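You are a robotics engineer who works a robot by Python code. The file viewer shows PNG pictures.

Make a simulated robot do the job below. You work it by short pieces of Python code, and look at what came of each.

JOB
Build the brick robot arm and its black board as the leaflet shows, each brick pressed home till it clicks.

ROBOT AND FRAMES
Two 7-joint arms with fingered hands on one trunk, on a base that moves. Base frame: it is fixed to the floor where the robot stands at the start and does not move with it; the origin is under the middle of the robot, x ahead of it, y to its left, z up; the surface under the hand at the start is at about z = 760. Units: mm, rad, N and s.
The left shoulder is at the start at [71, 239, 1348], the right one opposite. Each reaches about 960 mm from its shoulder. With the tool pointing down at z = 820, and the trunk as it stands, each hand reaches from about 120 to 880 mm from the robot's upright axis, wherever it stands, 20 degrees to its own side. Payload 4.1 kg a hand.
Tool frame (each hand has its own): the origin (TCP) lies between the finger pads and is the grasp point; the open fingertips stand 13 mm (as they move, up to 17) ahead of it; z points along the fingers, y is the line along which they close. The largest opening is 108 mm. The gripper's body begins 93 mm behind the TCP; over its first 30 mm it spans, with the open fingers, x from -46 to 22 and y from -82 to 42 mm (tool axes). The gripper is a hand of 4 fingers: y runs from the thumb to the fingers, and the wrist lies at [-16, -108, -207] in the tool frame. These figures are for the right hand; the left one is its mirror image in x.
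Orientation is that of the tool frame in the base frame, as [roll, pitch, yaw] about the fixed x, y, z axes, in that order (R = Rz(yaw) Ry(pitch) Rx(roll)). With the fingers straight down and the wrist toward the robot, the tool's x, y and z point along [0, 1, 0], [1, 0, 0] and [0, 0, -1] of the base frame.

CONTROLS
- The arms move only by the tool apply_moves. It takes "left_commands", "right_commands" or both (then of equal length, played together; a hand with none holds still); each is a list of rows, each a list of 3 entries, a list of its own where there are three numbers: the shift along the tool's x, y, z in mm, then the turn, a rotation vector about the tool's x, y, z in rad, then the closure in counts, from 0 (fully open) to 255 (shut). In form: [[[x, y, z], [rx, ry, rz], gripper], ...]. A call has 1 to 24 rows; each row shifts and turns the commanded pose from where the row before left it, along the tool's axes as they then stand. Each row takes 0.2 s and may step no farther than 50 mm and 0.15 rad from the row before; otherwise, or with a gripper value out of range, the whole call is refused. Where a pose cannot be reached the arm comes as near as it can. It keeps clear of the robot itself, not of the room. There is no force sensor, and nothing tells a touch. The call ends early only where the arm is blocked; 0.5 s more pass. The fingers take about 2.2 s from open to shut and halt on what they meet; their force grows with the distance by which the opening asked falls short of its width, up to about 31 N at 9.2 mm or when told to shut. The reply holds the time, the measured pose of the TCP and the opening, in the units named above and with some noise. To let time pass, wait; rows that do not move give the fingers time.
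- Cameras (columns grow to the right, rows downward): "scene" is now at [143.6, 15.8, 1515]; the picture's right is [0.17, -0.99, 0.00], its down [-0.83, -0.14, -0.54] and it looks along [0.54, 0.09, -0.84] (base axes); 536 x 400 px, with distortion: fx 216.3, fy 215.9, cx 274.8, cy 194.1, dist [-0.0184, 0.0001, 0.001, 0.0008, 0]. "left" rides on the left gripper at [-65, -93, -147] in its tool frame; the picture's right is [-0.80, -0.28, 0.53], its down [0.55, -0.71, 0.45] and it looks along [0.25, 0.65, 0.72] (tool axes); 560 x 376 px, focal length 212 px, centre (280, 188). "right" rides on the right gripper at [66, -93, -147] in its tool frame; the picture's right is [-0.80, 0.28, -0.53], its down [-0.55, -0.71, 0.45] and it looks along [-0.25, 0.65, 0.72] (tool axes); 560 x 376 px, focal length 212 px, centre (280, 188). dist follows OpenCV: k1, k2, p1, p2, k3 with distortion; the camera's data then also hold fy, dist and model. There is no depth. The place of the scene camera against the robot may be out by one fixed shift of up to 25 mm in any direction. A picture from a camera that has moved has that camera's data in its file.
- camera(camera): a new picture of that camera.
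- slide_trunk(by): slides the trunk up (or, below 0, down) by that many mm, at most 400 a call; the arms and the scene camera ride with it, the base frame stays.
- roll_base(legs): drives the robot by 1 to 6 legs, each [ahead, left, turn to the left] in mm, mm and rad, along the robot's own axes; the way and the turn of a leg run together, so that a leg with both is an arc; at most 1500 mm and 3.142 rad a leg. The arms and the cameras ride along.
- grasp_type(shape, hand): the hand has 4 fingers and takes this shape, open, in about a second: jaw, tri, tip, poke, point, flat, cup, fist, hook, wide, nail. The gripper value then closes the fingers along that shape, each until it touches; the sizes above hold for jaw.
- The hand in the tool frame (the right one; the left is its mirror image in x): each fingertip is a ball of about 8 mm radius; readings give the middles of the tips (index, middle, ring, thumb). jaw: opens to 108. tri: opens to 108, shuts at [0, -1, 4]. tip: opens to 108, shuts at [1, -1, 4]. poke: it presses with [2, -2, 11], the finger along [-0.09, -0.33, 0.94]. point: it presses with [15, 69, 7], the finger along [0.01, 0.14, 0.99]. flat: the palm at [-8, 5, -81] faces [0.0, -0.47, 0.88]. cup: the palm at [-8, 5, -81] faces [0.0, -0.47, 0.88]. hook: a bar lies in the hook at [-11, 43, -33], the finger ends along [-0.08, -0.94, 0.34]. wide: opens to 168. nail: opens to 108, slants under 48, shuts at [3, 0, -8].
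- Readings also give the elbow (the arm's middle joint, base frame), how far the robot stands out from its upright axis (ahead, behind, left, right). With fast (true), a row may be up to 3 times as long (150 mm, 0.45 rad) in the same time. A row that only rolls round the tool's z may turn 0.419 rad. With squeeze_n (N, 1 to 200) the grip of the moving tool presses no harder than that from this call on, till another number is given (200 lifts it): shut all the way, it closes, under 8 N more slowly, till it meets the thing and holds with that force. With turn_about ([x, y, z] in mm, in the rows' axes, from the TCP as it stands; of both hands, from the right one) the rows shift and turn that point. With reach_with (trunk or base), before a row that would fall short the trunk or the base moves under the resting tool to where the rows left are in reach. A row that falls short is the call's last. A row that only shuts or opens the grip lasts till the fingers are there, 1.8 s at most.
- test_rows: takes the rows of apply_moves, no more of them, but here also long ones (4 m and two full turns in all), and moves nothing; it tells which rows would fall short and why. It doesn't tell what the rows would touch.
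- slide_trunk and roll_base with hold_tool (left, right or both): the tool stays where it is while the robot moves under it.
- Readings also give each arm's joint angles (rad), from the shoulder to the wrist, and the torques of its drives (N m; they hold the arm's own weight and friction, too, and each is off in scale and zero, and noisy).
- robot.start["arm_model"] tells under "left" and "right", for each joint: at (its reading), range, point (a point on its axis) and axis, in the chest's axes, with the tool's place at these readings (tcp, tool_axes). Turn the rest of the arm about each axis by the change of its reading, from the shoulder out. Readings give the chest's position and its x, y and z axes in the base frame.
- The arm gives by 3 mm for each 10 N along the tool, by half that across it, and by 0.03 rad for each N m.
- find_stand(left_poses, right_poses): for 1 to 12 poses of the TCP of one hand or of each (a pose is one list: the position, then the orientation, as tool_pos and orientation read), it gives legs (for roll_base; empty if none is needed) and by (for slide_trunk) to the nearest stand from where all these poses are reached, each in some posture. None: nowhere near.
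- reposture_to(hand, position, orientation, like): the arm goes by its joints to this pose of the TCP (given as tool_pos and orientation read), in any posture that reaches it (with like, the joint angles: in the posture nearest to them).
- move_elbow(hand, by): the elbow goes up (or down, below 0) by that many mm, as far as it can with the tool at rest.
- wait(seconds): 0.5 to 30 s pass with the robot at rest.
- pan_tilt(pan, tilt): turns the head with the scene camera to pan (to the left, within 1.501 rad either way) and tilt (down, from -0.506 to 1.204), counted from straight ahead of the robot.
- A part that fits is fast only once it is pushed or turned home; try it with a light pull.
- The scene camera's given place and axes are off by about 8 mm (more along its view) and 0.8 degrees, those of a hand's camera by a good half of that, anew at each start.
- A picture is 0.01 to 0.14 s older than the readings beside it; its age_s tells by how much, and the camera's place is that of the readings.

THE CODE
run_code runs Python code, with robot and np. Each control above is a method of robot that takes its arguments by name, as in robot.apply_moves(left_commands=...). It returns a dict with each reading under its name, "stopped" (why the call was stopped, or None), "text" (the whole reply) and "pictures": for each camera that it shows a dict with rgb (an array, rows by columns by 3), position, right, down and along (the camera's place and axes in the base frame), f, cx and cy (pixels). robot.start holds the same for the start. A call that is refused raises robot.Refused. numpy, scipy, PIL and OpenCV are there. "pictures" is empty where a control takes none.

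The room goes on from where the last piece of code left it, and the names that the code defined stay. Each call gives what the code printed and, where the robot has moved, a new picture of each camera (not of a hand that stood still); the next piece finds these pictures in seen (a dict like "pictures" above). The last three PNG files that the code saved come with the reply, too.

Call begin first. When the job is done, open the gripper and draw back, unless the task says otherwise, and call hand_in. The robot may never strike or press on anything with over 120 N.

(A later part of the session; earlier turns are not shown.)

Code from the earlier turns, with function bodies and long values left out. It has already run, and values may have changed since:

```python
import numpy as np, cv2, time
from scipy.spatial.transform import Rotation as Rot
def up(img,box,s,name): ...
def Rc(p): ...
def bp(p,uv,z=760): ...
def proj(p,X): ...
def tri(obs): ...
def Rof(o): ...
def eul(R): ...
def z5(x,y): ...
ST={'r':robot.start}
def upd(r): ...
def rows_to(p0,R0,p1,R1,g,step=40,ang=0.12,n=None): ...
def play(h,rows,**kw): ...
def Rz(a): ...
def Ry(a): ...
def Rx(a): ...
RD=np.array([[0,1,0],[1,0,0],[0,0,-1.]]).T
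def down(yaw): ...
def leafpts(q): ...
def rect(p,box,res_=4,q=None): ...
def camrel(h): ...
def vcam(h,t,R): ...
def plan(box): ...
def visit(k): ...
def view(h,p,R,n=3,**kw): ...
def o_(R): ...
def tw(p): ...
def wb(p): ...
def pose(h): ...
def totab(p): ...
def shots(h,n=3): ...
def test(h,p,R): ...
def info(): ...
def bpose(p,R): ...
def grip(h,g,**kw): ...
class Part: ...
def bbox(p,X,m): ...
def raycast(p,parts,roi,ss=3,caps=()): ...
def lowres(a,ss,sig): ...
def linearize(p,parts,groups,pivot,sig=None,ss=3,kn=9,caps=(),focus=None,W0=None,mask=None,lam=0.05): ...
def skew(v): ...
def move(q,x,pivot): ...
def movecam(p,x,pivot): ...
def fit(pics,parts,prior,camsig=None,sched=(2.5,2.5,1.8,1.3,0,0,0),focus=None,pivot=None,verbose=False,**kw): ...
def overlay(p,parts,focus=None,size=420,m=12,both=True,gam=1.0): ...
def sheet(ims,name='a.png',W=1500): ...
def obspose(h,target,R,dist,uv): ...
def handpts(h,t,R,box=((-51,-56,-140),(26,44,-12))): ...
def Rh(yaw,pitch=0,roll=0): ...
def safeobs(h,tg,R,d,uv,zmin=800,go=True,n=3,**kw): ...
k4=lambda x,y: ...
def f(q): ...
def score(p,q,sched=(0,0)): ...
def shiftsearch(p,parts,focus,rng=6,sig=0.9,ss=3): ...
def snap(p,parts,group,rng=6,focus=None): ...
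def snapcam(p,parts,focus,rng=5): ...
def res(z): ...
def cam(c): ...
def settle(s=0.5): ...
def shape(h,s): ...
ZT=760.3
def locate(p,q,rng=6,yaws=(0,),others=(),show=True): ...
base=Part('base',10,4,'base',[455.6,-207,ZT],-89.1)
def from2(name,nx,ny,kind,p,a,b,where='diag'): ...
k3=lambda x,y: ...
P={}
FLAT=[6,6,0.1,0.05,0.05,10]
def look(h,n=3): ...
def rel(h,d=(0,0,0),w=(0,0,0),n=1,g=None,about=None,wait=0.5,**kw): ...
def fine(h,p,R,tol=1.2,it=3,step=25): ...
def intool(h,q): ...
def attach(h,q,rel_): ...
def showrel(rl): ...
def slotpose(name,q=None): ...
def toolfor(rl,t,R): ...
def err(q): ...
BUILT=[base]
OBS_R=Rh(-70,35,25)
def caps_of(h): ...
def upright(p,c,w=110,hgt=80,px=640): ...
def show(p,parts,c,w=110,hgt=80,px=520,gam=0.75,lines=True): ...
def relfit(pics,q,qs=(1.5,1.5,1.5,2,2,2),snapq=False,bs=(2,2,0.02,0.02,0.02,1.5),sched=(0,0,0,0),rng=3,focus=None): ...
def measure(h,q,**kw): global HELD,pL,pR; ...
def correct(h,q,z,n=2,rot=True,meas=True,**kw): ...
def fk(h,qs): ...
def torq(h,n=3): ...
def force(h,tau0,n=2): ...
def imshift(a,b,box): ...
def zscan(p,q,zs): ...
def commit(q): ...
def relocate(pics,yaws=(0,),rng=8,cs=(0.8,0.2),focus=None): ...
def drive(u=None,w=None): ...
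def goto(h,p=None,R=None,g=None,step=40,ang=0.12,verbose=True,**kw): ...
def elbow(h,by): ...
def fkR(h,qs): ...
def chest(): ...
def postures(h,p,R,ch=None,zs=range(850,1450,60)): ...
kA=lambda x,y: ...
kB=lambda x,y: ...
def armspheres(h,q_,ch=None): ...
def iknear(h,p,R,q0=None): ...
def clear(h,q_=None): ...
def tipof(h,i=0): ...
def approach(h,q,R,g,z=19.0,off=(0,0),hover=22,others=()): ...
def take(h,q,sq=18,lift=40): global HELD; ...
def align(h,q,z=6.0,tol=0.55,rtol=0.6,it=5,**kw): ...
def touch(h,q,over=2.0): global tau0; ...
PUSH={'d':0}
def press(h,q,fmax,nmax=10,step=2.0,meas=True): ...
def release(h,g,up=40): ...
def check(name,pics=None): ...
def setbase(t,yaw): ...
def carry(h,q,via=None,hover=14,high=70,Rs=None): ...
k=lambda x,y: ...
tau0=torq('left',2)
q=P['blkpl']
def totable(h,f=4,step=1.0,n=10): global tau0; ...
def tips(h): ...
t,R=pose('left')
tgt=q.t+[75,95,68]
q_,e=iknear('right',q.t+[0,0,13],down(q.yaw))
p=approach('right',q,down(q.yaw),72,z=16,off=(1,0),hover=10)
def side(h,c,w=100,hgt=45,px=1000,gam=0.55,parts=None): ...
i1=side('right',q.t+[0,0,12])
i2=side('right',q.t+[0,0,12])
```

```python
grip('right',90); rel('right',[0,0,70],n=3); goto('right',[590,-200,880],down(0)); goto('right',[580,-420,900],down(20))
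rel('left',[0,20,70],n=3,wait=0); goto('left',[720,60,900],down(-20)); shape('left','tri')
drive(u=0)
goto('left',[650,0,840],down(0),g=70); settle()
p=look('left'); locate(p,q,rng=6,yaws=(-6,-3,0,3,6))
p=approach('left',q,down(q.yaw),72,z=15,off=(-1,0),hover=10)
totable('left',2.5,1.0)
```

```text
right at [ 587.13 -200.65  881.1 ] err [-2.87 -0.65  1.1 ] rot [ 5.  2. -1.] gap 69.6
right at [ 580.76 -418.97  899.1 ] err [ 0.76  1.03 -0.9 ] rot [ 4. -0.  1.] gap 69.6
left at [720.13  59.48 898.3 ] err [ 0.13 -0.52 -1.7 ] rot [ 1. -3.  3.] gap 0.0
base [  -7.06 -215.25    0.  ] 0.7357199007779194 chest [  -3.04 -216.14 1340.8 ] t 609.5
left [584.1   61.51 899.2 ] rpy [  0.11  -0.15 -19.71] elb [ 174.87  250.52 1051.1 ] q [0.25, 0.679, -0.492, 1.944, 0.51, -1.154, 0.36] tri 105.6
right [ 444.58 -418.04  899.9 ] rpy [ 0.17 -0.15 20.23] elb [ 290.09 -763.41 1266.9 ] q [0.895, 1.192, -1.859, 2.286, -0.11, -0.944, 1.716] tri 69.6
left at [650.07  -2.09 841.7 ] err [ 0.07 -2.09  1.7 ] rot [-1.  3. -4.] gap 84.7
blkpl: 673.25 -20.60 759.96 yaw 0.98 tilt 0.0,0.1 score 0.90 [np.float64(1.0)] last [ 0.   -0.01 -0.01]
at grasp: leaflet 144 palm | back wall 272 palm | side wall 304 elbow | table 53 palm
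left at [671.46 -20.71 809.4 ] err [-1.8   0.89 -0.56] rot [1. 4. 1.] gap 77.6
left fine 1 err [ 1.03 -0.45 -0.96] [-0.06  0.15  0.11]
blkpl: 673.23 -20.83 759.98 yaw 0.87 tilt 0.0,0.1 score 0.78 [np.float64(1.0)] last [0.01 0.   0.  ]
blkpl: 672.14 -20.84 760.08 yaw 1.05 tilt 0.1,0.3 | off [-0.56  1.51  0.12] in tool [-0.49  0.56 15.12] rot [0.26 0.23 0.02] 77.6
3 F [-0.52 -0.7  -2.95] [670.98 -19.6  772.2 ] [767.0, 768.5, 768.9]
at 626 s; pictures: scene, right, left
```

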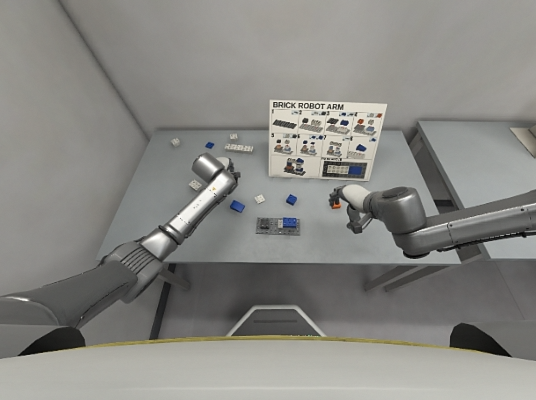

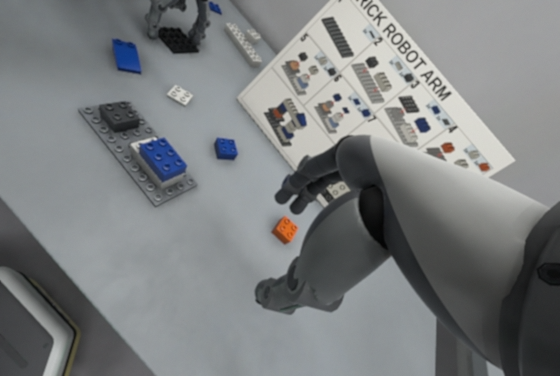

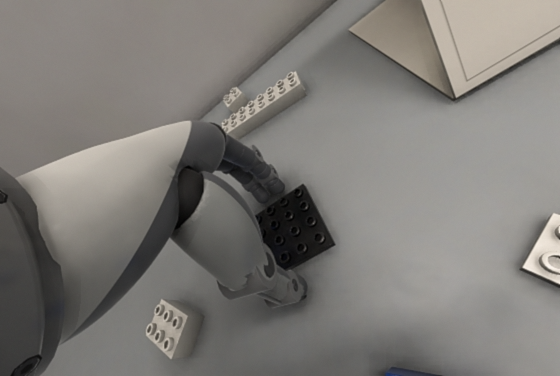

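```python
grip('left',255,squeeze_n=4); settle(1); print(tips('left'))
def slide(h,goal,n,gapmin,zt=773.0,dyaw=0):
    for i in range(n):
        t,R=pose(h); d=(np.r_[goal,0]-t)/(n-i); d[2]=np.clip(zt-t[2],-1,1)*0.7
        rel(h,d,[0,0,dyaw/n],n=max(3,int(np.linalg.norm(d)/5))); print(pose(h)[0],tips(h)[0],tips(h)[2])
        if ST['r'][h+'_finger_gap']<gapmin: return False
    return True
ok=slide('left',[630,15],1,48) and slide('left',[410,15],4,48)
t,R=pose('left'); q.t=np.array([t[0],t[1],ZT]); q.R=Rz(0.5); p=look('left'); locate(p,q,rng=5,yaws=(-3,0,3))
up(p['rgb'],(200,120,560,376),3,'a.png'); info()
```

```text
(58.2, [[-8.7, 36.8, 5.7], [9.0, 36.4, 4.1], [4.2, -37.3, 2.8]], [766.7, 768.4, 769.8])
[630.66  13.9  773.5 ] 58.1 [768.2, 769.3, 771.3]
[576.71  13.87 773.  ] 58.2 [767.8, 768.9, 771.2]
[519.82  14.48 773.2 ] 58.5 [767.9, 769.1, 771.5]
[463.23  15.72 772.6 ] 58.3 [767.3, 768.5, 770.9]
[413.03  13.32 774.  ] 58.5 [768.8, 770.0, 772.2]
blkpl: 415.00 11.95 760.24 yaw 0.32 tilt 0.0,0.0 score 0.76 [np.float64(1.0)] last [-0.   -0.07  0.01]
base [  -7.06 -215.25    0.  ] 0.7357199007779194 chest [  -3.8  -216.52 1341.5 ] t 643.0
left [413.03  13.32 774.  ] rpy [0.06 0.03 0.98] elb [ -5.95 167.43 990.  ] q [-0.216, 0.429, -0.611, 1.984, -0.201, -1.051, 0.754] tri 58.5
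right [ 445.79 -419.49  900.2 ] rpy [ 0.17 -0.15 20.23] elb [ 290.66 -763.28 1267.  ] q [0.895, 1.189, -1.859, 2.281, -0.108, -0.941, 1.716] tri 69.6
at 643 s; pictures: scene, left, a.png
```

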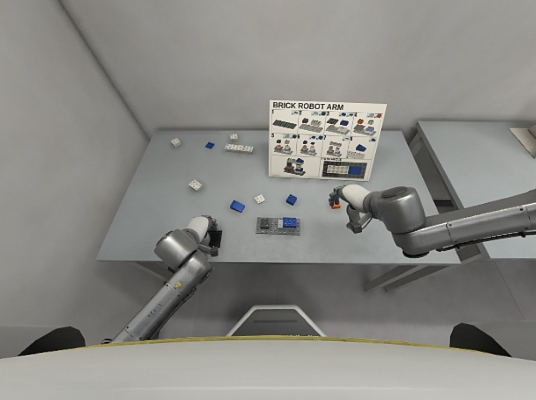

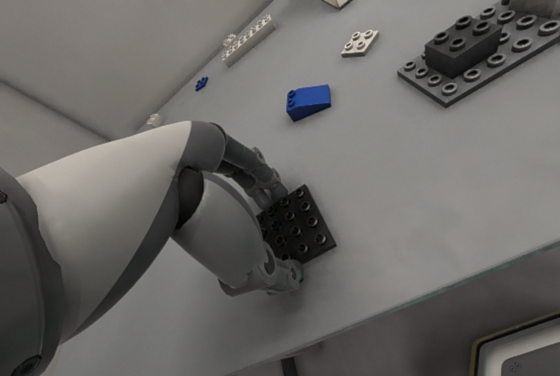

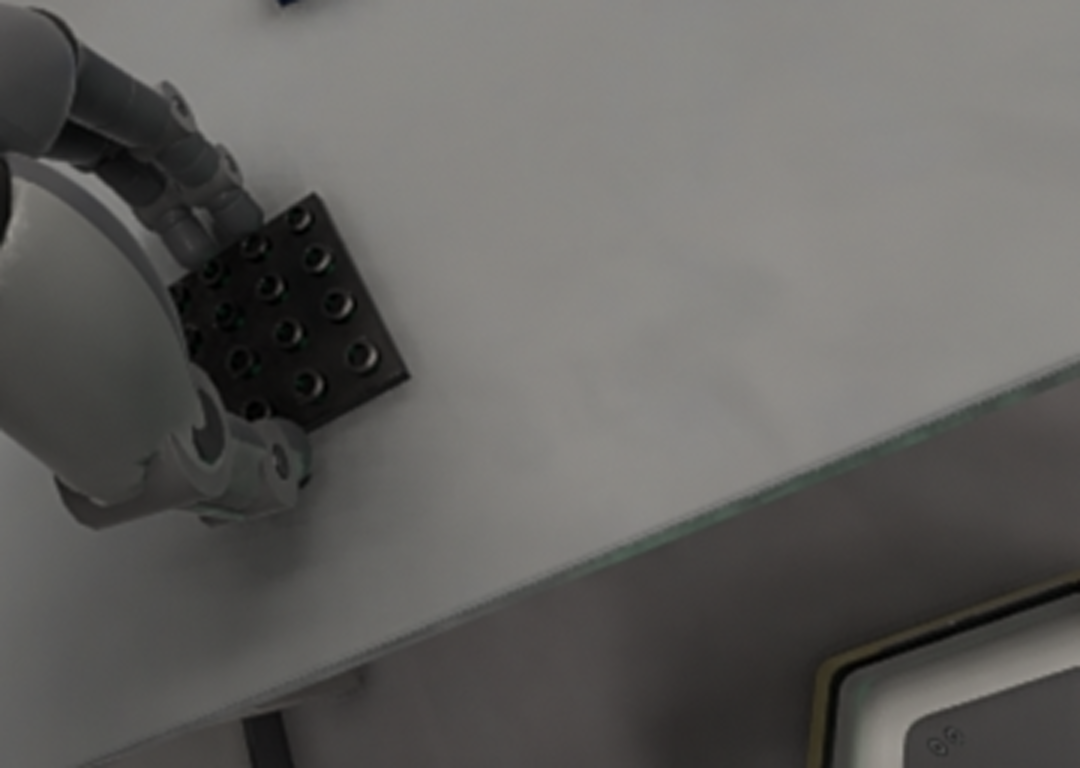

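```python
us=np.arange(320,350,1.0)
for w_ in(20,-40,-100):
    X=np.array([[u_,w_+dw,ZT] for u_ in us for dw in np.arange(-10,10.1,2)]); uv=proj(p,X).astype(np.float32)
    g_=cv2.remap(p['rgb'].astype(np.float32).mean(2),uv[None,:,0],uv[None,:,1],cv2.INTER_LINEAR).reshape(len(us),-1).mean(1)
    print(w_,dict(zip(us.astype(int).tolist(),g_.round().astype(int).tolist())))
print(p['position'])
```

```text
20 {320: 68, 321: 68, 322: 68, 323: 67, 324: 66, 325: 65, 326: 64, 327: 62, 328: 61, 329: 59, 330: 57, 331: 56, 332: 55, 333: 55, 334: 78, 335: 78, 336: 96, 337: 102, 338: 101, 339: 101, 340: 100, 341: 99, 342: 98, 343: 97, 344: 96, 345: 95, 346: 94, 347: 93, 348: 92, 349: 92}
-40 {320: 59, 321: 60, 322: 62, 323: 63, 324: 64, 325: 65, 326: 65, 327: 66, 328: 66, 329: 66, 330: 66, 331: 66, 332: 66, 333: 68, 334: 81, 335: 88, 336: 115, 337: 128, 338: 129, 339: 129, 340: 129, 341: 130, 342: 130, 343: 131, 344: 131, 345: 132, 346: 132, 347: 132, 348: 132, 349: 132}
-100 {320: 51, 321: 55, 322: 58, 323: 61, 324: 65, 325: 67, 326: 71, 327: 71, 328: 72, 329: 72, 330: 72, 331: 72, 332: 72, 333: 73, 334: 72, 335: 97, 336: 122, 337: 134, 338: 135, 339: 135, 340: 135, 341: 135, 342: 134, 343: 134, 344: 134, 345: 134, 346: 134, 347: 134, 348: 134, 349: 134}
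[322.67 -50.2  918.27]
at 643 s; pictures: none, as the robot has not moved
```

```python
grip('left',78); settle(); print(tips('left'))
def seeplate(q,guess,rng=4,h='left'):
    q.t=np.array([guess[0],guess[1],ZT]); q.R=Rz(q.yaw); p=look(h); locate(p,q,rng=rng); return p
rel('left',[-45,0,0],n=10); p=seeplate(q,[q.t[0]-38,q.t[1]]); print(pose('left')[0],tips('left')[2])
for goal in(356,347.5):
    d=goal-q.t[0]; rel('left',[d,0,0],n=max(4,int(-d/2.5))); p=seeplate(q,[goal,q.t[1]],3); print(pose('left')[0],tips('left')[2])
sheet([show(p,[q],q.t+[0,0,5],w=140,hgt=100,gam=0.6)])
```

```text
(74.7, [[-8.8, 44.6, 4.3], [10.4, 46.8, 3.9], [4.8, -45.8, 3.3]], [768.7, 769.2, 769.1])
blkpl: 373.25 11.75 760.16 yaw 0.55 tilt 0.0,0.0 score 0.68 [np.float64(1.0)] last [ 0.06  0.11 -0.2 ]
[367.93  14.62 772.4 ] [768.4, 768.9, 768.8]
blkpl: 357.84 12.19 760.05 yaw -0.26 tilt 0.1,0.1 score 0.64 [np.float64(1.0)] last [ 0.1   0.28 -0.23]
[349.03  12.77 772.9 ] [768.8, 769.1, 769.3]
blkpl: 347.12 12.72 760.08 yaw -2.08 tilt 0.0,0.1 score 0.66 [np.float64(1.0)] last [ 0.06 -0.    0.01]
[341.03  12.11 771.3 ] [767.2, 767.9, 767.7]
at 652 s; pictures: scene, left, a.png
```

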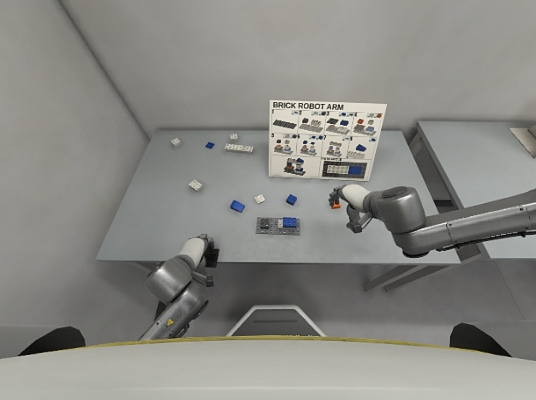

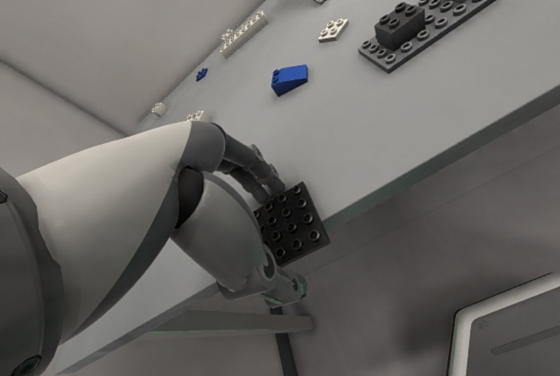

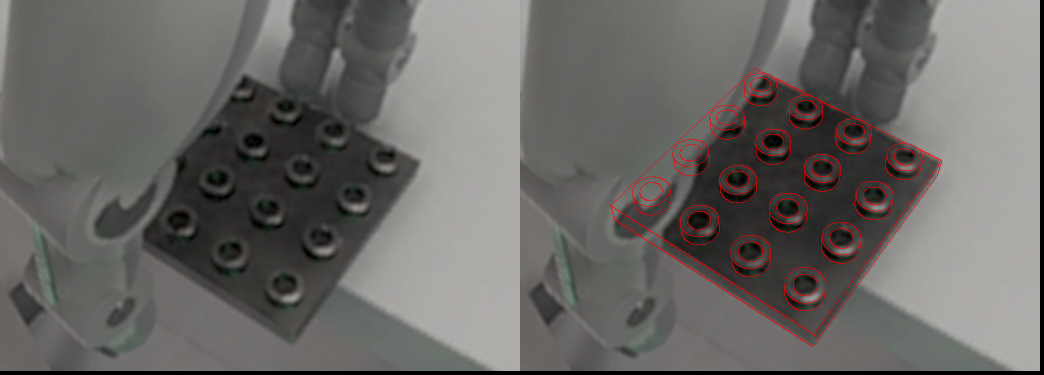

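```python
rel('left',[-2,0,0.5],n=2); rel('left',[3,0,0],n=2); rel('left',[0,0,10],n=3,wait=0); rel('left',[0,0,50],n=3)
p=seeplate(q,[345.5,q.t[1]],3)
goto('left',[420,130,900],down(-35)); shape('left','fist')
goto('left',[425,140,870],OBS_R); goto('left',[420,135,825],OBS_R); print(clear('left'))
shape('right','tip')
R=down(q.yaw+90)
goto('right',[420,-250,900],down(60),g=66); goto('right',[330,10,850],R); info(); print(ST['r']['right_fingertips'])
```

```text
blkpl: 343.72 12.42 760.31 yaw -1.09 tilt 0.0,0.0 score 0.72 [np.float64(1.0)] last [-0.01 -0.    0.01]
left at [420.94 129.56 896.6 ] err [ 0.94 -0.44 -3.4 ] rot [-3.  1.  3.] gap 73.8
left at [425.75 141.46 871.  ] err [0.75 1.46 1.  ] rot [-0.  1. -9.] gap 0.1
!! elbow left [  69.16  392.12 1220.3 ]
left at [420.33 135.44 823.7 ] err [ 0.33  0.44 -1.3 ] rot [ 1.  1. -1.] gap 0.1
leaflet 439 palm | back wall 575 palm | side wall 32 elbow | table 73 cam
right at [ 422.45 -247.98  901.6 ] err [2.45 2.02 1.6 ] rot [-5. -2. -1.] gap 77.4
right at [324.59   7.46 853.  ] err [-5.41 -2.54  3.  ] rot [ 4.  4. -1.] gap 78.1
base [  -7.06 -215.25    0.  ] 0.7357199007779194 chest [  -2.5  -212.85 1341.9 ] t 668.7
left [420.2  135.38 823.6 ] rpy [ 24.86 -34.91 -69.85] elb [  69.04  373.97 1180.7 ] q [0.003, 1.21, -1.075, 1.719, 0.55, 0.618, -0.229] fist 0.1
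right [324.59   7.46 853.  ] rpy [ 0.23 -0.21 88.88] elb [ 445.08 -388.66 1215.4 ] q [1.285, 0.129, -2.021, 1.787, 0.302, -0.567, 1.154] tip 78.1
[[0.4, 47.0, 4.3], [-10.9, -4.5, -50.5], [-27.1, -7.6, -59.5], [-5.0, -47.8, 2.2]]
at 669 s; pictures: scene, right, left
```

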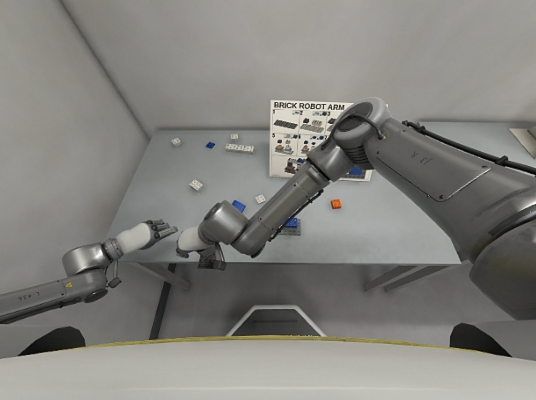

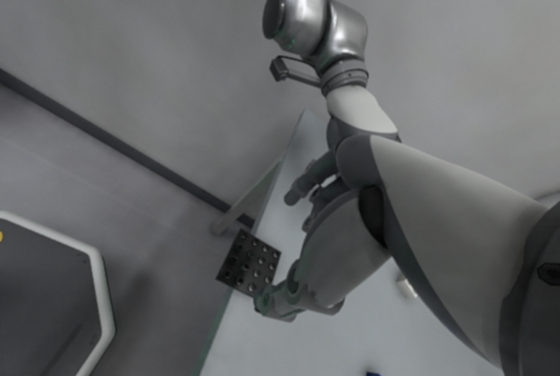

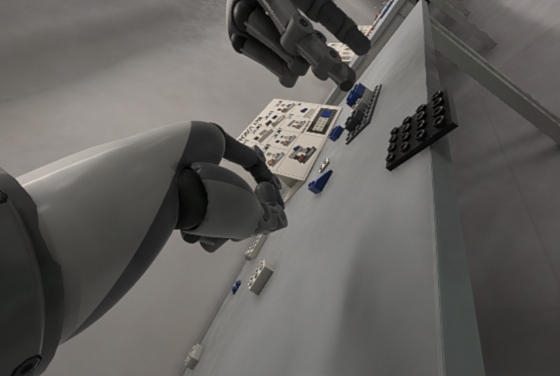

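```python
elbow('left',-150); print(clear('left'))
R=down(q.yaw+90-3.1)
def edgegoal(q,s,z): return q.t+Rz(q.yaw)@[-s,0,0]+[0,0,z]
goto('right',edgegoal(q,21.5,55),R); fine('right',edgegoal(q,21.5,30),R,it=2)
pR=look('right'); pL=look('left'); q.t[2]=ZT
locate(pR,q,rng=3); c=q.copy(); locate(pL,c,rng=3)
o=fit([pR,pL],[q],{q.group:FLAT},camsig=(0.8,0.2),sched=(0,0,0)); print(q)
fine('right',edgegoal(q,21.5,14),R,it=3,tol=1.0)
fine('right',edgegoal(q,21.5,6.5),R,it=3,tol=0.9,step=3); print([tipof('right',k)-q.t for k in(0,3)])
pR=look('right'); c=q.copy(); locate(pR,c,rng=2); print(showrel(intool('right',c)))
sheet([side('right',q.t+[-15,0,10],w=110,hgt=60,px=800),show(pR,[c],q.t+[-15,0,5],w=130,hgt=100,px=450,gam=0.6)])
```

```text
left elbow [ -28.34  238.01 1035.7 ] [-0.302, 0.614, -0.096, 1.422, -0.908, 0.937, 0.805] [419.18 136.44 822.4 ]
leaflet 439 palm | back wall 576 palm | side wall 111 wrist3 | table 50 fore
right at [324.13  13.81 815.5 ] err [1.91 0.99 0.19] rot [ 3. -5.  6.] gap 78.1
right fine 2 err [ 0.18  0.5  -2.01] [0.27 0.1  0.32]
blkpl: 343.64 11.96 760.36 yaw -1.12 tilt 0.0,0.0 score 0.73 [np.float64(1.0)] last [ 0. -0.  0.]
blkpl: 342.87 11.44 760.17 yaw -1.06 tilt 0.1,0.1 score 0.77 [np.float64(1.0)] last [ 0.01 -0.02 -0.03]
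blkpl: 343.16 11.45 760.36 yaw -1.14 tilt 0.0,0.0
right fine 3 err [-1.66 -0.09 -1.46] [ 0.08 -0.12  0.26]
right fine 3 err [-1.04  0.86 -0.56] [-0.06  0.46 -0.2 ]
[array([-19.37,  48.18,   1.57]), array([-21.22, -46.76,   3.78])]
blkpl: 344.32 12.62 760.40 yaw -1.08 tilt 0.1,0.0 score 0.62 [np.float64(1.0)] last [-0.  0.  0.]
in tool [-23.68   1.7    5.71] rot [  0.12  -0.45 -86.7 ]
at 682 s; pictures: scene, right, a.png
```

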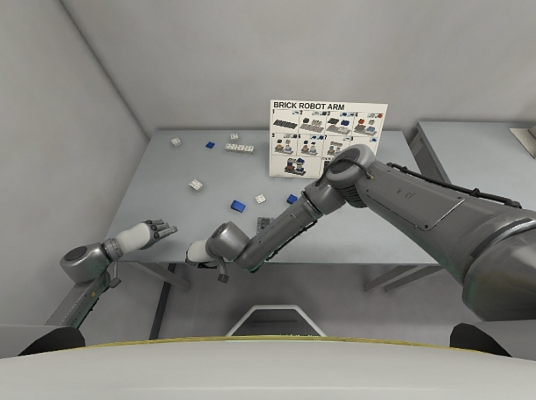

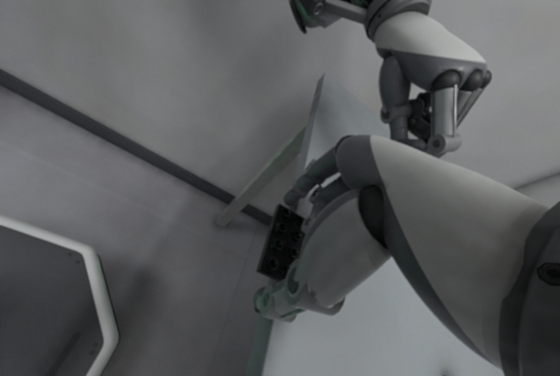

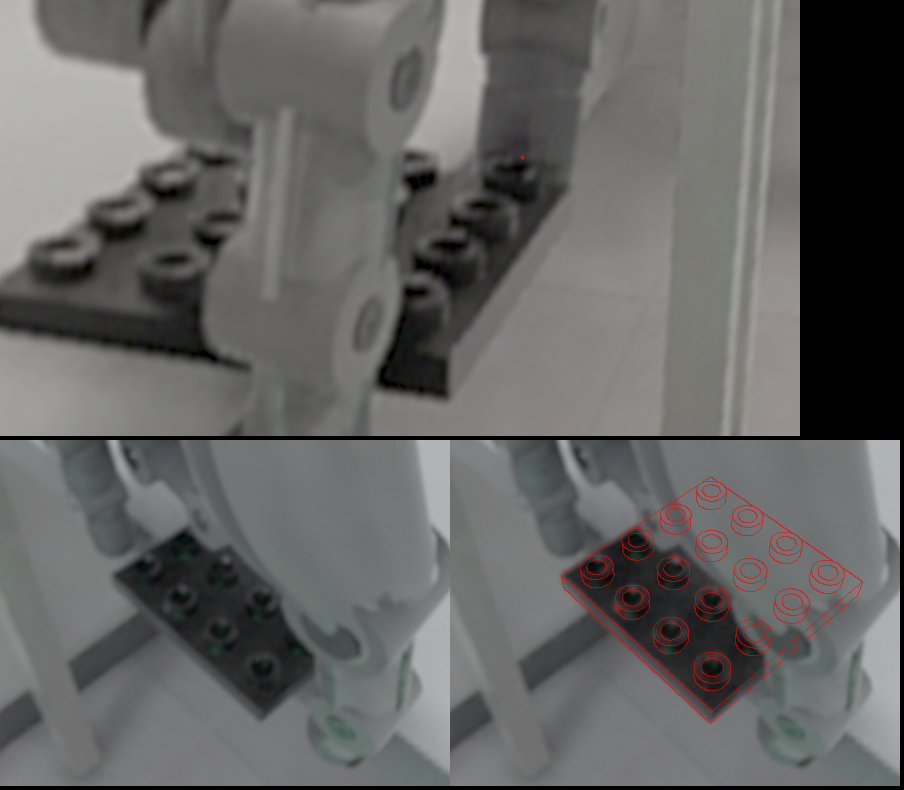

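```python
q=P['blkpl']; q.t=(q.t+c.t)/2
rel('right',[1.5,1.0,0.5],[1.2,0,0],n=2); print([tipof('right',k)-q.t for k in(0,3)])
HELD=intool('right',q)
grip('right',255,squeeze_n=7); settle(1); print(tips('right'),[tipof('right',k)-q.t for k in(0,3)])
i1=side('right',q.t+[0,0,5],w=110,hgt=55,px=700)
rel('right',[0,0,5],n=3); print(tips('right'))
i2=side('right',q.t+[0,0,5],w=110,hgt=55,px=700); sheet([i1,i2])
```

```text
[array([-17.82,  49.84,   2.74]), array([-19.78, -45.12,   2.95])]
(61.4, [[0.2, 37.3, 3.9], [-9.2, -3.0, -63.5], [-4.1, -37.8, 2.7]], [763.3, 829.9, 763.0]) [array([-18.27,  40.12,   2.95]), array([-19.81, -35.1 ,   2.65])]
(61.6, [[0.2, 37.3, 3.9], [-9.2, -3.0, -63.5], [-4.1, -37.8, 2.7]], [769.4, 836.0, 769.1])
at 688 s; pictures: scene, right, a.png
```

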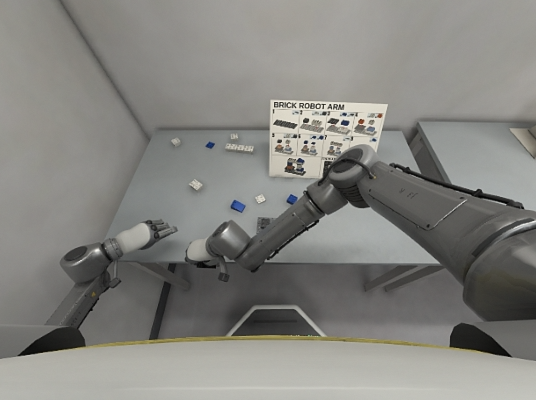

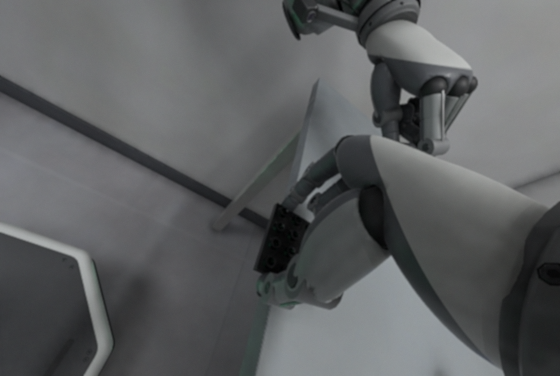

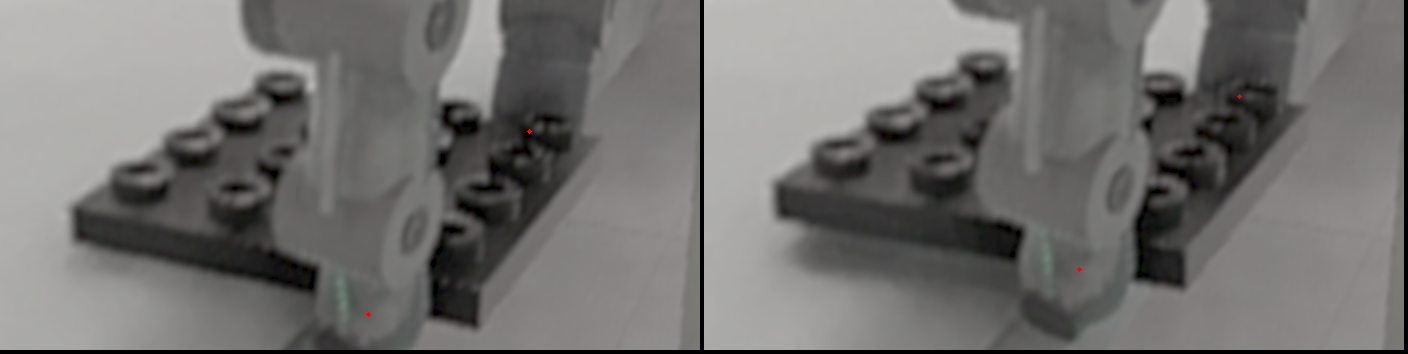

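```python
grip('right',255,squeeze_n=14)
rel('right',[0,0,9],n=2,wait=0); rel('right',[45,0,3],n=5); print(tips('right'))
def heldfit(h,q,sig=(3,3,3,6,6,6),rng=4):
    global HELD,pR,pL
    attach(h,q,HELD); pR=look('right'); pL=look('left'); snap(pR if h=='right' else pL,[q],q.group,rng)
    o=fit([pR,pL],[q],{q.group:sig},camsig=(0.8,0.2),sched=(2,1.5,1.1,0,0,0)); HELD=intool(h,q); print(q,o['rms'],showrel(HELD),ST['r']['time_s'])
heldfit('right',q); settle(2); heldfit('right',q)
sheet([show(pp,[q],q.t,w=130,hgt=80,gam=0.6) for pp in(pR,pL)])
```

```text
(59.8, [[-0.7, 37.2, 3.8], [-9.2, -3.0, -63.5], [-3.4, -37.3, 3.3]], [780.0, 846.5, 779.0])
blkpl: 388.10 11.24 777.23 yaw -1.40 tilt 0.7,0.9 [np.float64(1.0), np.float64(1.53)] in tool [-21.08   0.4    5.73] rot [ -0.43   0.54 -86.96] 691.4
blkpl: 388.04 11.22 777.29 yaw -1.44 tilt 0.7,0.9 [np.float64(1.0), np.float64(1.33)] in tool [-21.02   0.37   5.68] rot [ -0.48   0.54 -87.01] 693.4
at 693 s; pictures: scene, right, a.png
```

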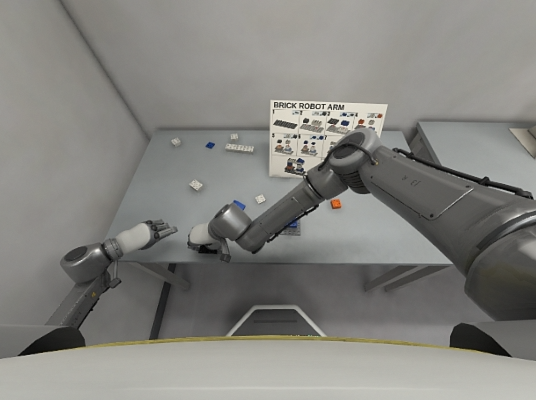

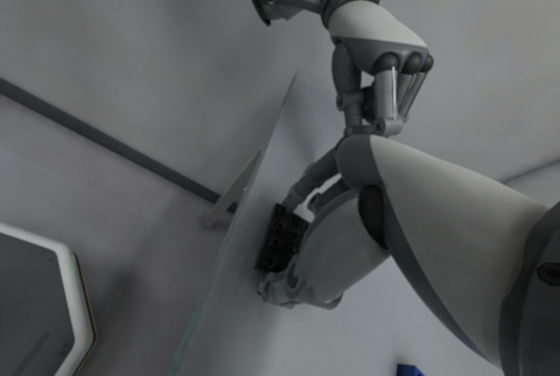

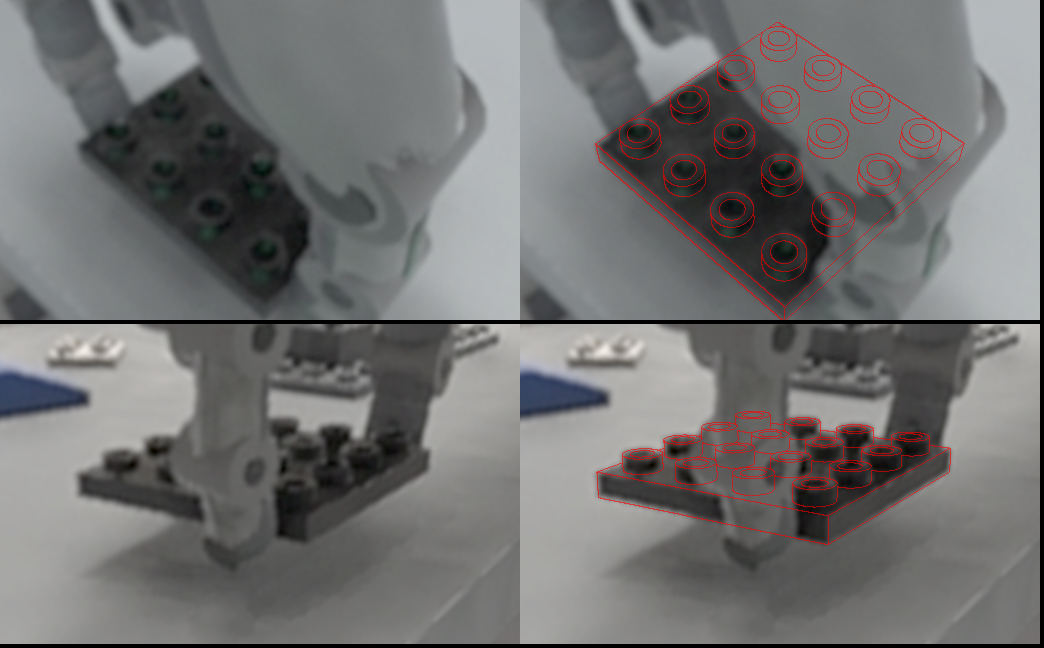

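```python
goto('left',[430,150,880],OBS_R)
rel('right',[0,0,55],n=4,wait=0); attach('right',q,HELD)
ts,_=slotpose('blkpl'); Rs=base.R; tt,Rt=toolfor(HELD,ts,Rs); print(tt,Rot.from_matrix(Rt@RD.T).as_euler('xyz',degrees=True))
goto('right',tt+[0,0,55],Rt,step=20,ang=0.1); fine('right',tt+[0,0,16],Rt,it=2); attach('right',q,HELD)
goto('left',[548,0,880],OBS_R); goto('left',[550,-50,845],OBS_R); settle(); print(clear('left'),'\n',clear('right')); info()
measure('right',q)
sheet([show(pp,BUILT+[q],q.t,w=140,hgt=100,gam=0.6) for pp in(pR,pL)])
```

```text
left at [429.05 148.38 879.7 ] err [-0.95 -1.62 -0.3 ] rot [ 2.  3. -6.] gap 0.1
[ 470.03 -155.41  791.4 ] [-0.49 -0.49 -5.39]
right at [ 472.91 -155.45  847.2 ] err [ 2.88 -0.03  0.8 ] rot [-6.  2.  5.] gap 59.7
right fine 2 err [ 0.04 -1.   -1.3 ] [-0.1  -0.16  0.24]
left at [551.71  -0.62 882.  ] err [ 3.71 -0.62  2.  ] rot [-0. -1.  4.] gap 0.1
left at [549.05 -49.28 846.3 ] err [-0.95  0.72  1.3 ] rot [-0. -1.  4.] gap 0.1
leaflet 242 palm | back wall 446 palm | side wall 214 elbow | table 71 fore 
 leaflet 207 palm | back wall 480 palm | side wall 538 cam | table 88 palm
base [  -7.06 -215.25    0.  ] 0.7357199007779194 chest [  -2.55 -214.3  1341.  ] t 707.3
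left [549.14 -49.31 846.4 ] rpy [ 25.05 -35.03 -69.79] elb [ 90.1  190.58 997.9 ] q [0.012, 0.478, -0.38, 1.456, -1.159, 0.569, 1.101] fist 0.1
right [ 469.68 -155.34  807.1 ] rpy [-0.57 -0.66 -5.15] elb [ 360.69 -490.46 1087.1 ] q [0.826, 0.295, -1.703, 1.749, 0.138, -1.569, 1.993] tip 60.5
blkpl err [ 1.41  0.09 14.38] rot [ 0.29  0.38 -0.39] rms [1.06, 1.06] last 0.27 | base [ 466.   -224.11] -92.4
at 707 s; pictures: scene, right, left, a.png
```

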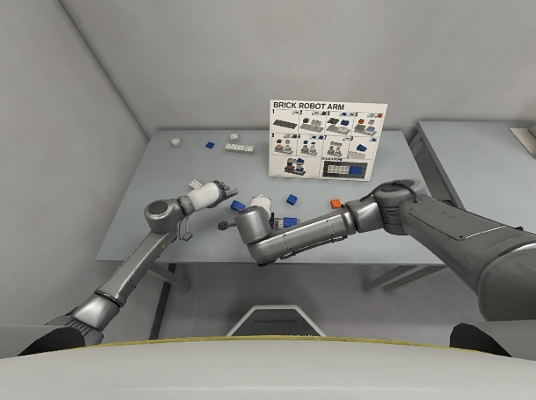

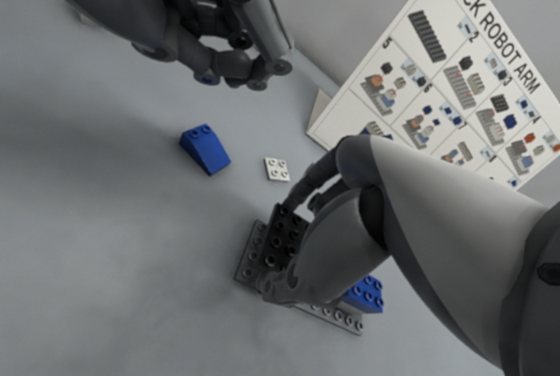

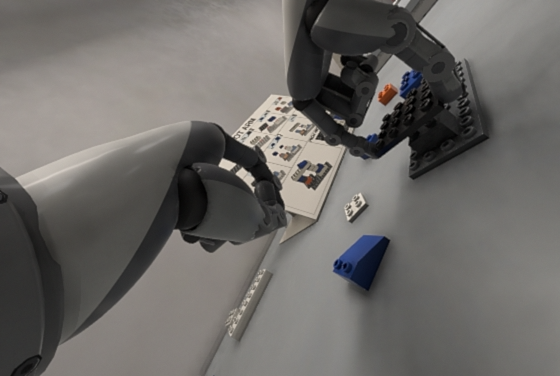

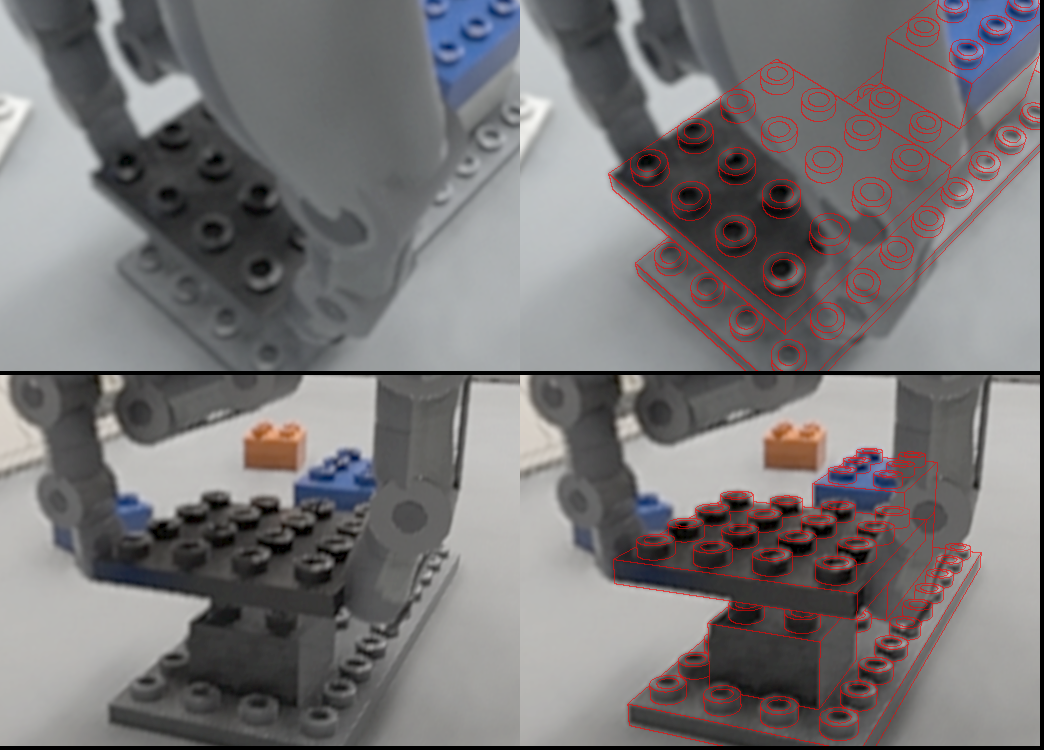

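```python
ok=align('right',q,6.0,tol=0.45); print(ok)
if ok: touch('right',q,over=0.4)
sheet([show(pp,BUILT+[q],q.t,w=140,hgt=100,gam=0.6) for pp in(pL,)])
```

```text
tcp [ 467.47 -154.73  797.5 ]
blkpl err [-0.43  0.53  5.66] rot [ 0.43  0.54 -0.46] rms [1.0, 1.02] last 0.04 | base [ 466.54 -224.05] -92.51
tcp [ 468.73 -154.72  798.9 ]
blkpl err [0.66 0.91 6.04] rot [-0.12 -0.15  0.08] rms [1.02, 1.02] last 0.09 | base [ 466.52 -224.33] -92.48
tcp [ 468.67 -155.54  797.6 ]
blkpl err [-0.42 -0.36  6.04] rot [-0.17 -0.09 -0.11] rms [1.0, 1.03] last 0.04 | base [ 466.73 -223.56] -92.46
True
F [-0.06  0.49 -1.07]
blkpl err [ 0.02 -0.34  4.23] rot [-5.36  0.25  0.44] rms [1.0, 1.0] last 0.19 | base [ 466.96 -223.02] -91.93
at 715 s; pictures: scene, right, a.png
```

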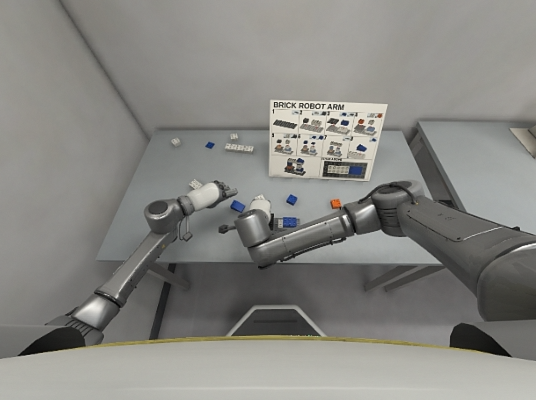

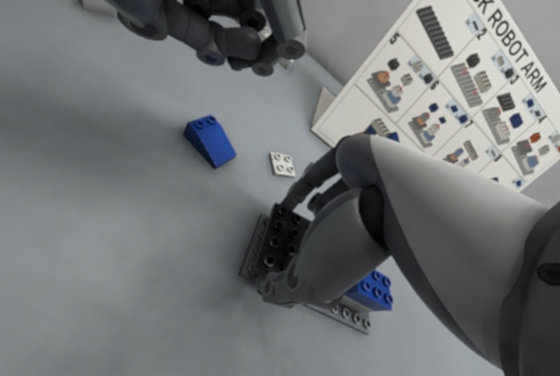

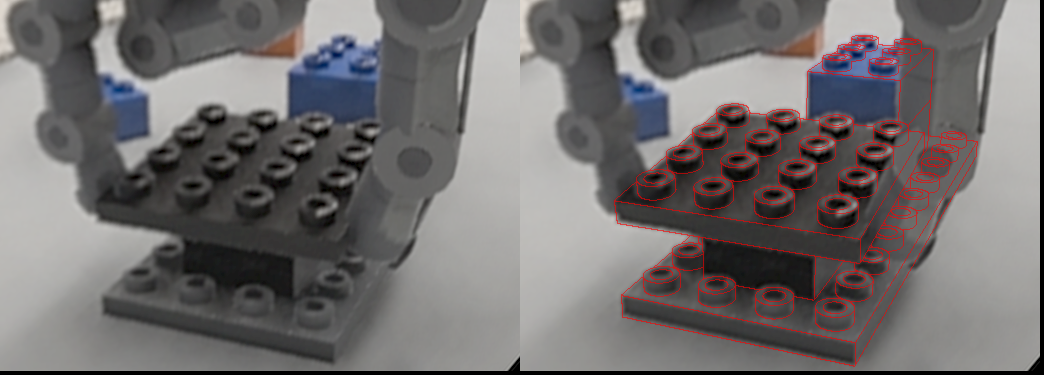

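```python
rel('right',[0,0,0.8]); grip('right',255,squeeze_n=2); settle(); grip('right',72); settle(1); print(tips('right'))
q.t,q.R=slotpose(q.name,q); q.t=q.t+[0,0,3.5]
measure('right',q,qs=(2,2,2,3,3,3),sched=(1.2,0,0,0,0))
sheet([show(pp,BUILT+[q],q.t,w=140,hgt=100,gam=0.6) for pp in(pL,)])
```

```text
(80.1, [[-0.3, 45.8, 3.9], [-10.5, -4.4, -50.5], [-5.7, -46.5, 2.8]], [792.6, 846.2, 792.1])
blkpl err [-0.24 -0.26  4.31] rot [-5.14 -0.02  0.56] rms [1.0, 1.21] last 0.06 | base [ 467.29 -222.95] -92.3
at 720 s; pictures: scene, right, a.png
```

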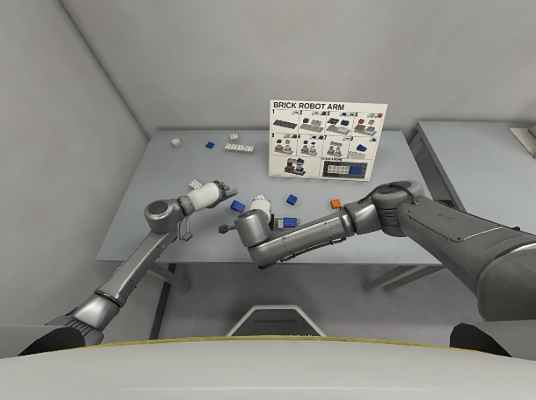

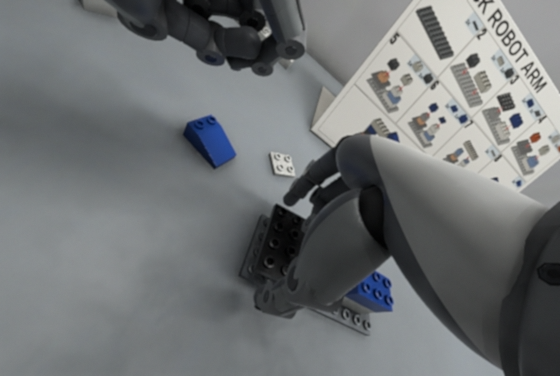

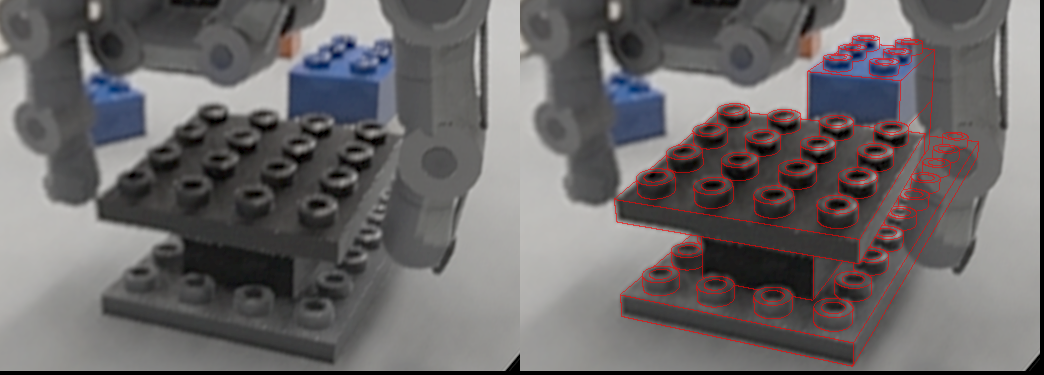

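```python
rel('right',[0,0,45],n=4); r=shape('right','poke'); r=settle(); tip0=np.array([1.5,-0.8,3.2]); print(r['right_fingertips'])
def pokeover(h,top,R,hov=17):
    tp=tip0*[1 if h=='right' else -1,1,1]
    fine(h,top+[0,0,hov]-R@tp,R,it=3); d=top+[0,0,11.5]-(pose(h)[0]+pose(h)[1]@tp); rel(h,d,n=2); print('tip-top',tipof(h)-top)
def pokepress(h,top,fmax,step=2.0,n=12,lat=7):
    for i in range(n):
        rel(h,[0,0,-step],n=2); PUSH['d']+=step; F=force(h,tau0,1); print(F,tipof(h)-top)
        if F[2]<-fmax or np.abs((tipof(h)-top)[:2]).max()>lat: break
def pokeleave(h,up=25):
    D=PUSH['d']; n=int(np.ceil((D+3)/1.0)); PUSH['d']=0
    while n>0:
        k=min(n,8); rel(h,[0,0,k*1.0],n=k,wait=0); n-=k
    rel(h,[0,0,up],n=5)
top=slotpose('blkpl')[0]+[0,0,6.4+4.0]; PUSH['d']=0
pokeover('right',top+[0,-1,0],down(-2)); tau0=torq('right',2)
pokepress('right',top,3.5,step=1.5)
q.t,q.R=slotpose(q.name,q); q.t=q.t+[0,0,3.5]; q.R=Rx(-2)@q.R
measure('right',q,qs=(2,2,2,3,3,3),sched=(1.2,0,0,0,0))
sheet([show(pp,BUILT+[q],q.t,w=140,hgt=100,gam=0.6) for pp in(pL,)])
```

```text
[[2.6, 0.1, 2.9], [-10.1, -4.2, -49.8], [-26.8, -7.1, -59.2], [6.0, -2.4, -44.8]]
right fine 3 err [-1.33  0.86 -2.2 ] [0.07 0.32 0.11]
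tip-top [ 0.04  1.59 12.21]
[-0.01  0.07 -2.13] [ 1.22 -0.91 12.7 ]
[ 0.26  0.06 -3.15] [ 2.96 -0.65  8.59]
[ 0.04  0.29 -0.93] [-4.53  0.92  9.03]
[ 0.72  0.21 -7.98] [3.31 2.28 8.4 ]
blkpl err [ 0.39 -0.99  1.75] rot [ 1.63  6.64 -0.32] rms [1.76, 1.32] last 0.19 | base [ 466.85 -221.98] -91.2
at 737 s; pictures: scene, right, a.png
```

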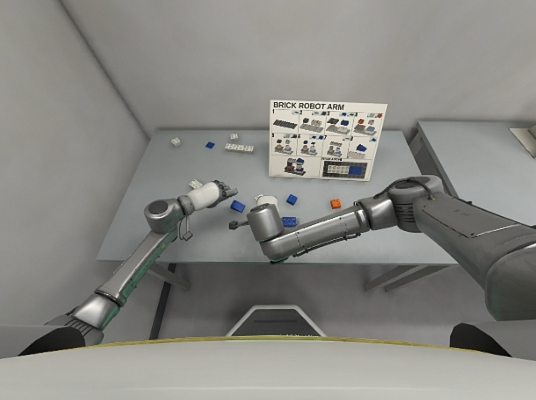

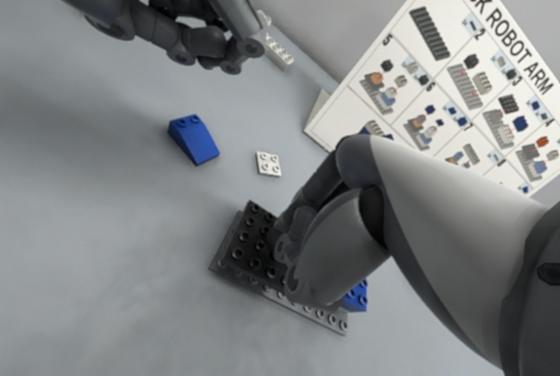

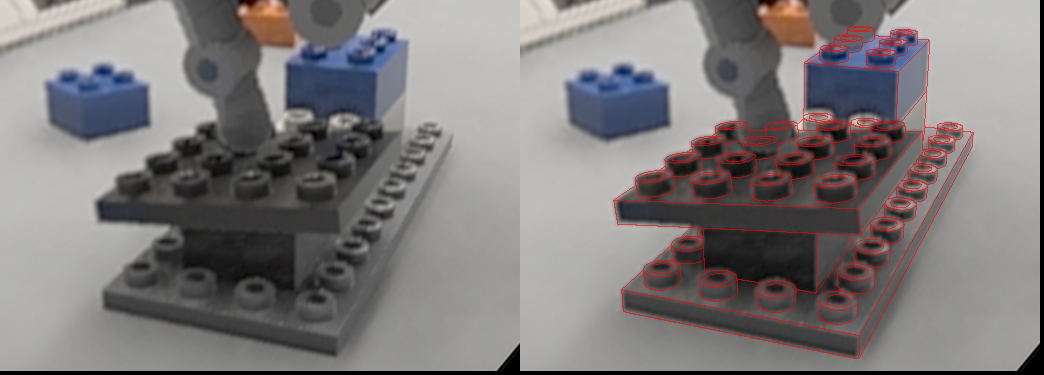

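```python
top=slotpose('blkpl')[0]+[0,0,6.4]
rel('right',[-2.5,-0.7,0],n=3)
pokepress('right',top,22,step=1.5,n=12,lat=9)
q.t,q.R=slotpose(q.name,q); q.t=q.t+[0,0,0.5]; q.R=Ry(1)@q.R
measure('right',q,qs=(2,2,2,3,3,3),sched=(1.2,0,0,0,0))
sheet([show(pp,BUILT+[q],q.t,w=140,hgt=100,gam=0.6) for pp in(pL,)])
```

```text
[-2.13  0.37 -7.76] [-0.48 -1.65 11.99]
[ -0.84   0.16 -10.01] [ 0.48 -0.97 11.99]
[  1.13   1.19 -14.93] [ 0.73 -1.81 12.38]
[  0.93   2.73 -14.92] [ 0.67 -1.   12.38]
[  1.48   2.46 -18.  ] [ 0.02 -0.31 12.38]
[ -1.56   3.73 -22.07] [ 0.42 -1.45 11.58]
blkpl err [-0.09 -0.27  0.03] rot [ 0.08 -0.03  0.02] rms [1.3, 1.26] last 0.03 | base [ 466.58 -222.18] -90.83
at 749 s; pictures: scene, a.png
```

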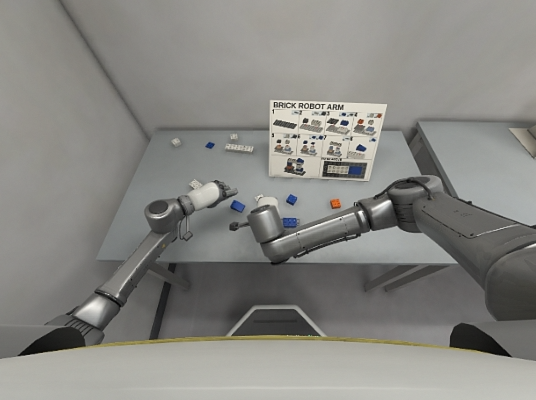

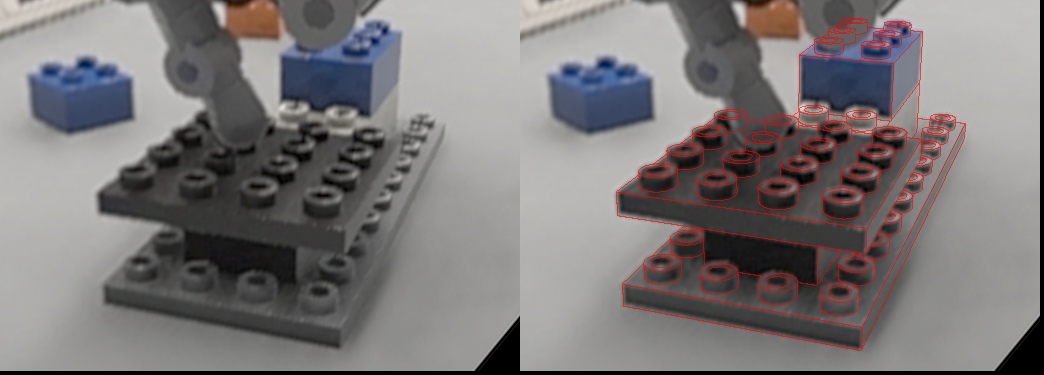

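```python
pokeleave('right',35); commit(q)
pR=look('right'); pL=look('left'); relocate([pL,pR],yaws=(-2,0,2),rng=6)
ims=[show(pL,BUILT,q.t,w=140,hgt=100,gam=0.6)]
rel('right',[0,0,40],n=2,wait=0); shape('right','tri')
goto('right',[520,-480,860],down(0),g=130); settle()
p=look('right'); up(p['rgb'],(0,60,320,340),3,'b.png'); sheet(ims); info()
```

```text
score 0.71 -2 [-0.97 -2.29  0.  ] base: 466.83 -224.76 760.31 yaw -94.04 tilt 0.0,0.0 [1.42, 2.12] 0.65
right at [ 521.58 -480.39  860.8 ] err [ 1.58 -0.39  0.8 ] rot [-0. -1. -4.] gap 52.7
base [  -7.06 -215.25    0.  ] 0.7357199007779194 chest [  -2.79 -216.01 1339.9 ] t 761.1
left [548.93 -50.29 846.9 ] rpy [ 25.   -34.88 -69.7 ] elb [ 90.04 191.03 995.4 ] q [0.014, 0.478, -0.382, 1.456, -1.159, 0.567, 1.103] fist 0.1
right [ 521.39 -480.64  860.6 ] rpy [-0.   -0.03 -0.11] elb [ 283.33 -760.26 1238.  ] q [0.785, 1.152, -1.667, 2.059, 0.031, -0.979, 1.826] tri 52.7
at 761 s; pictures: scene, right, b.png, a.png
```

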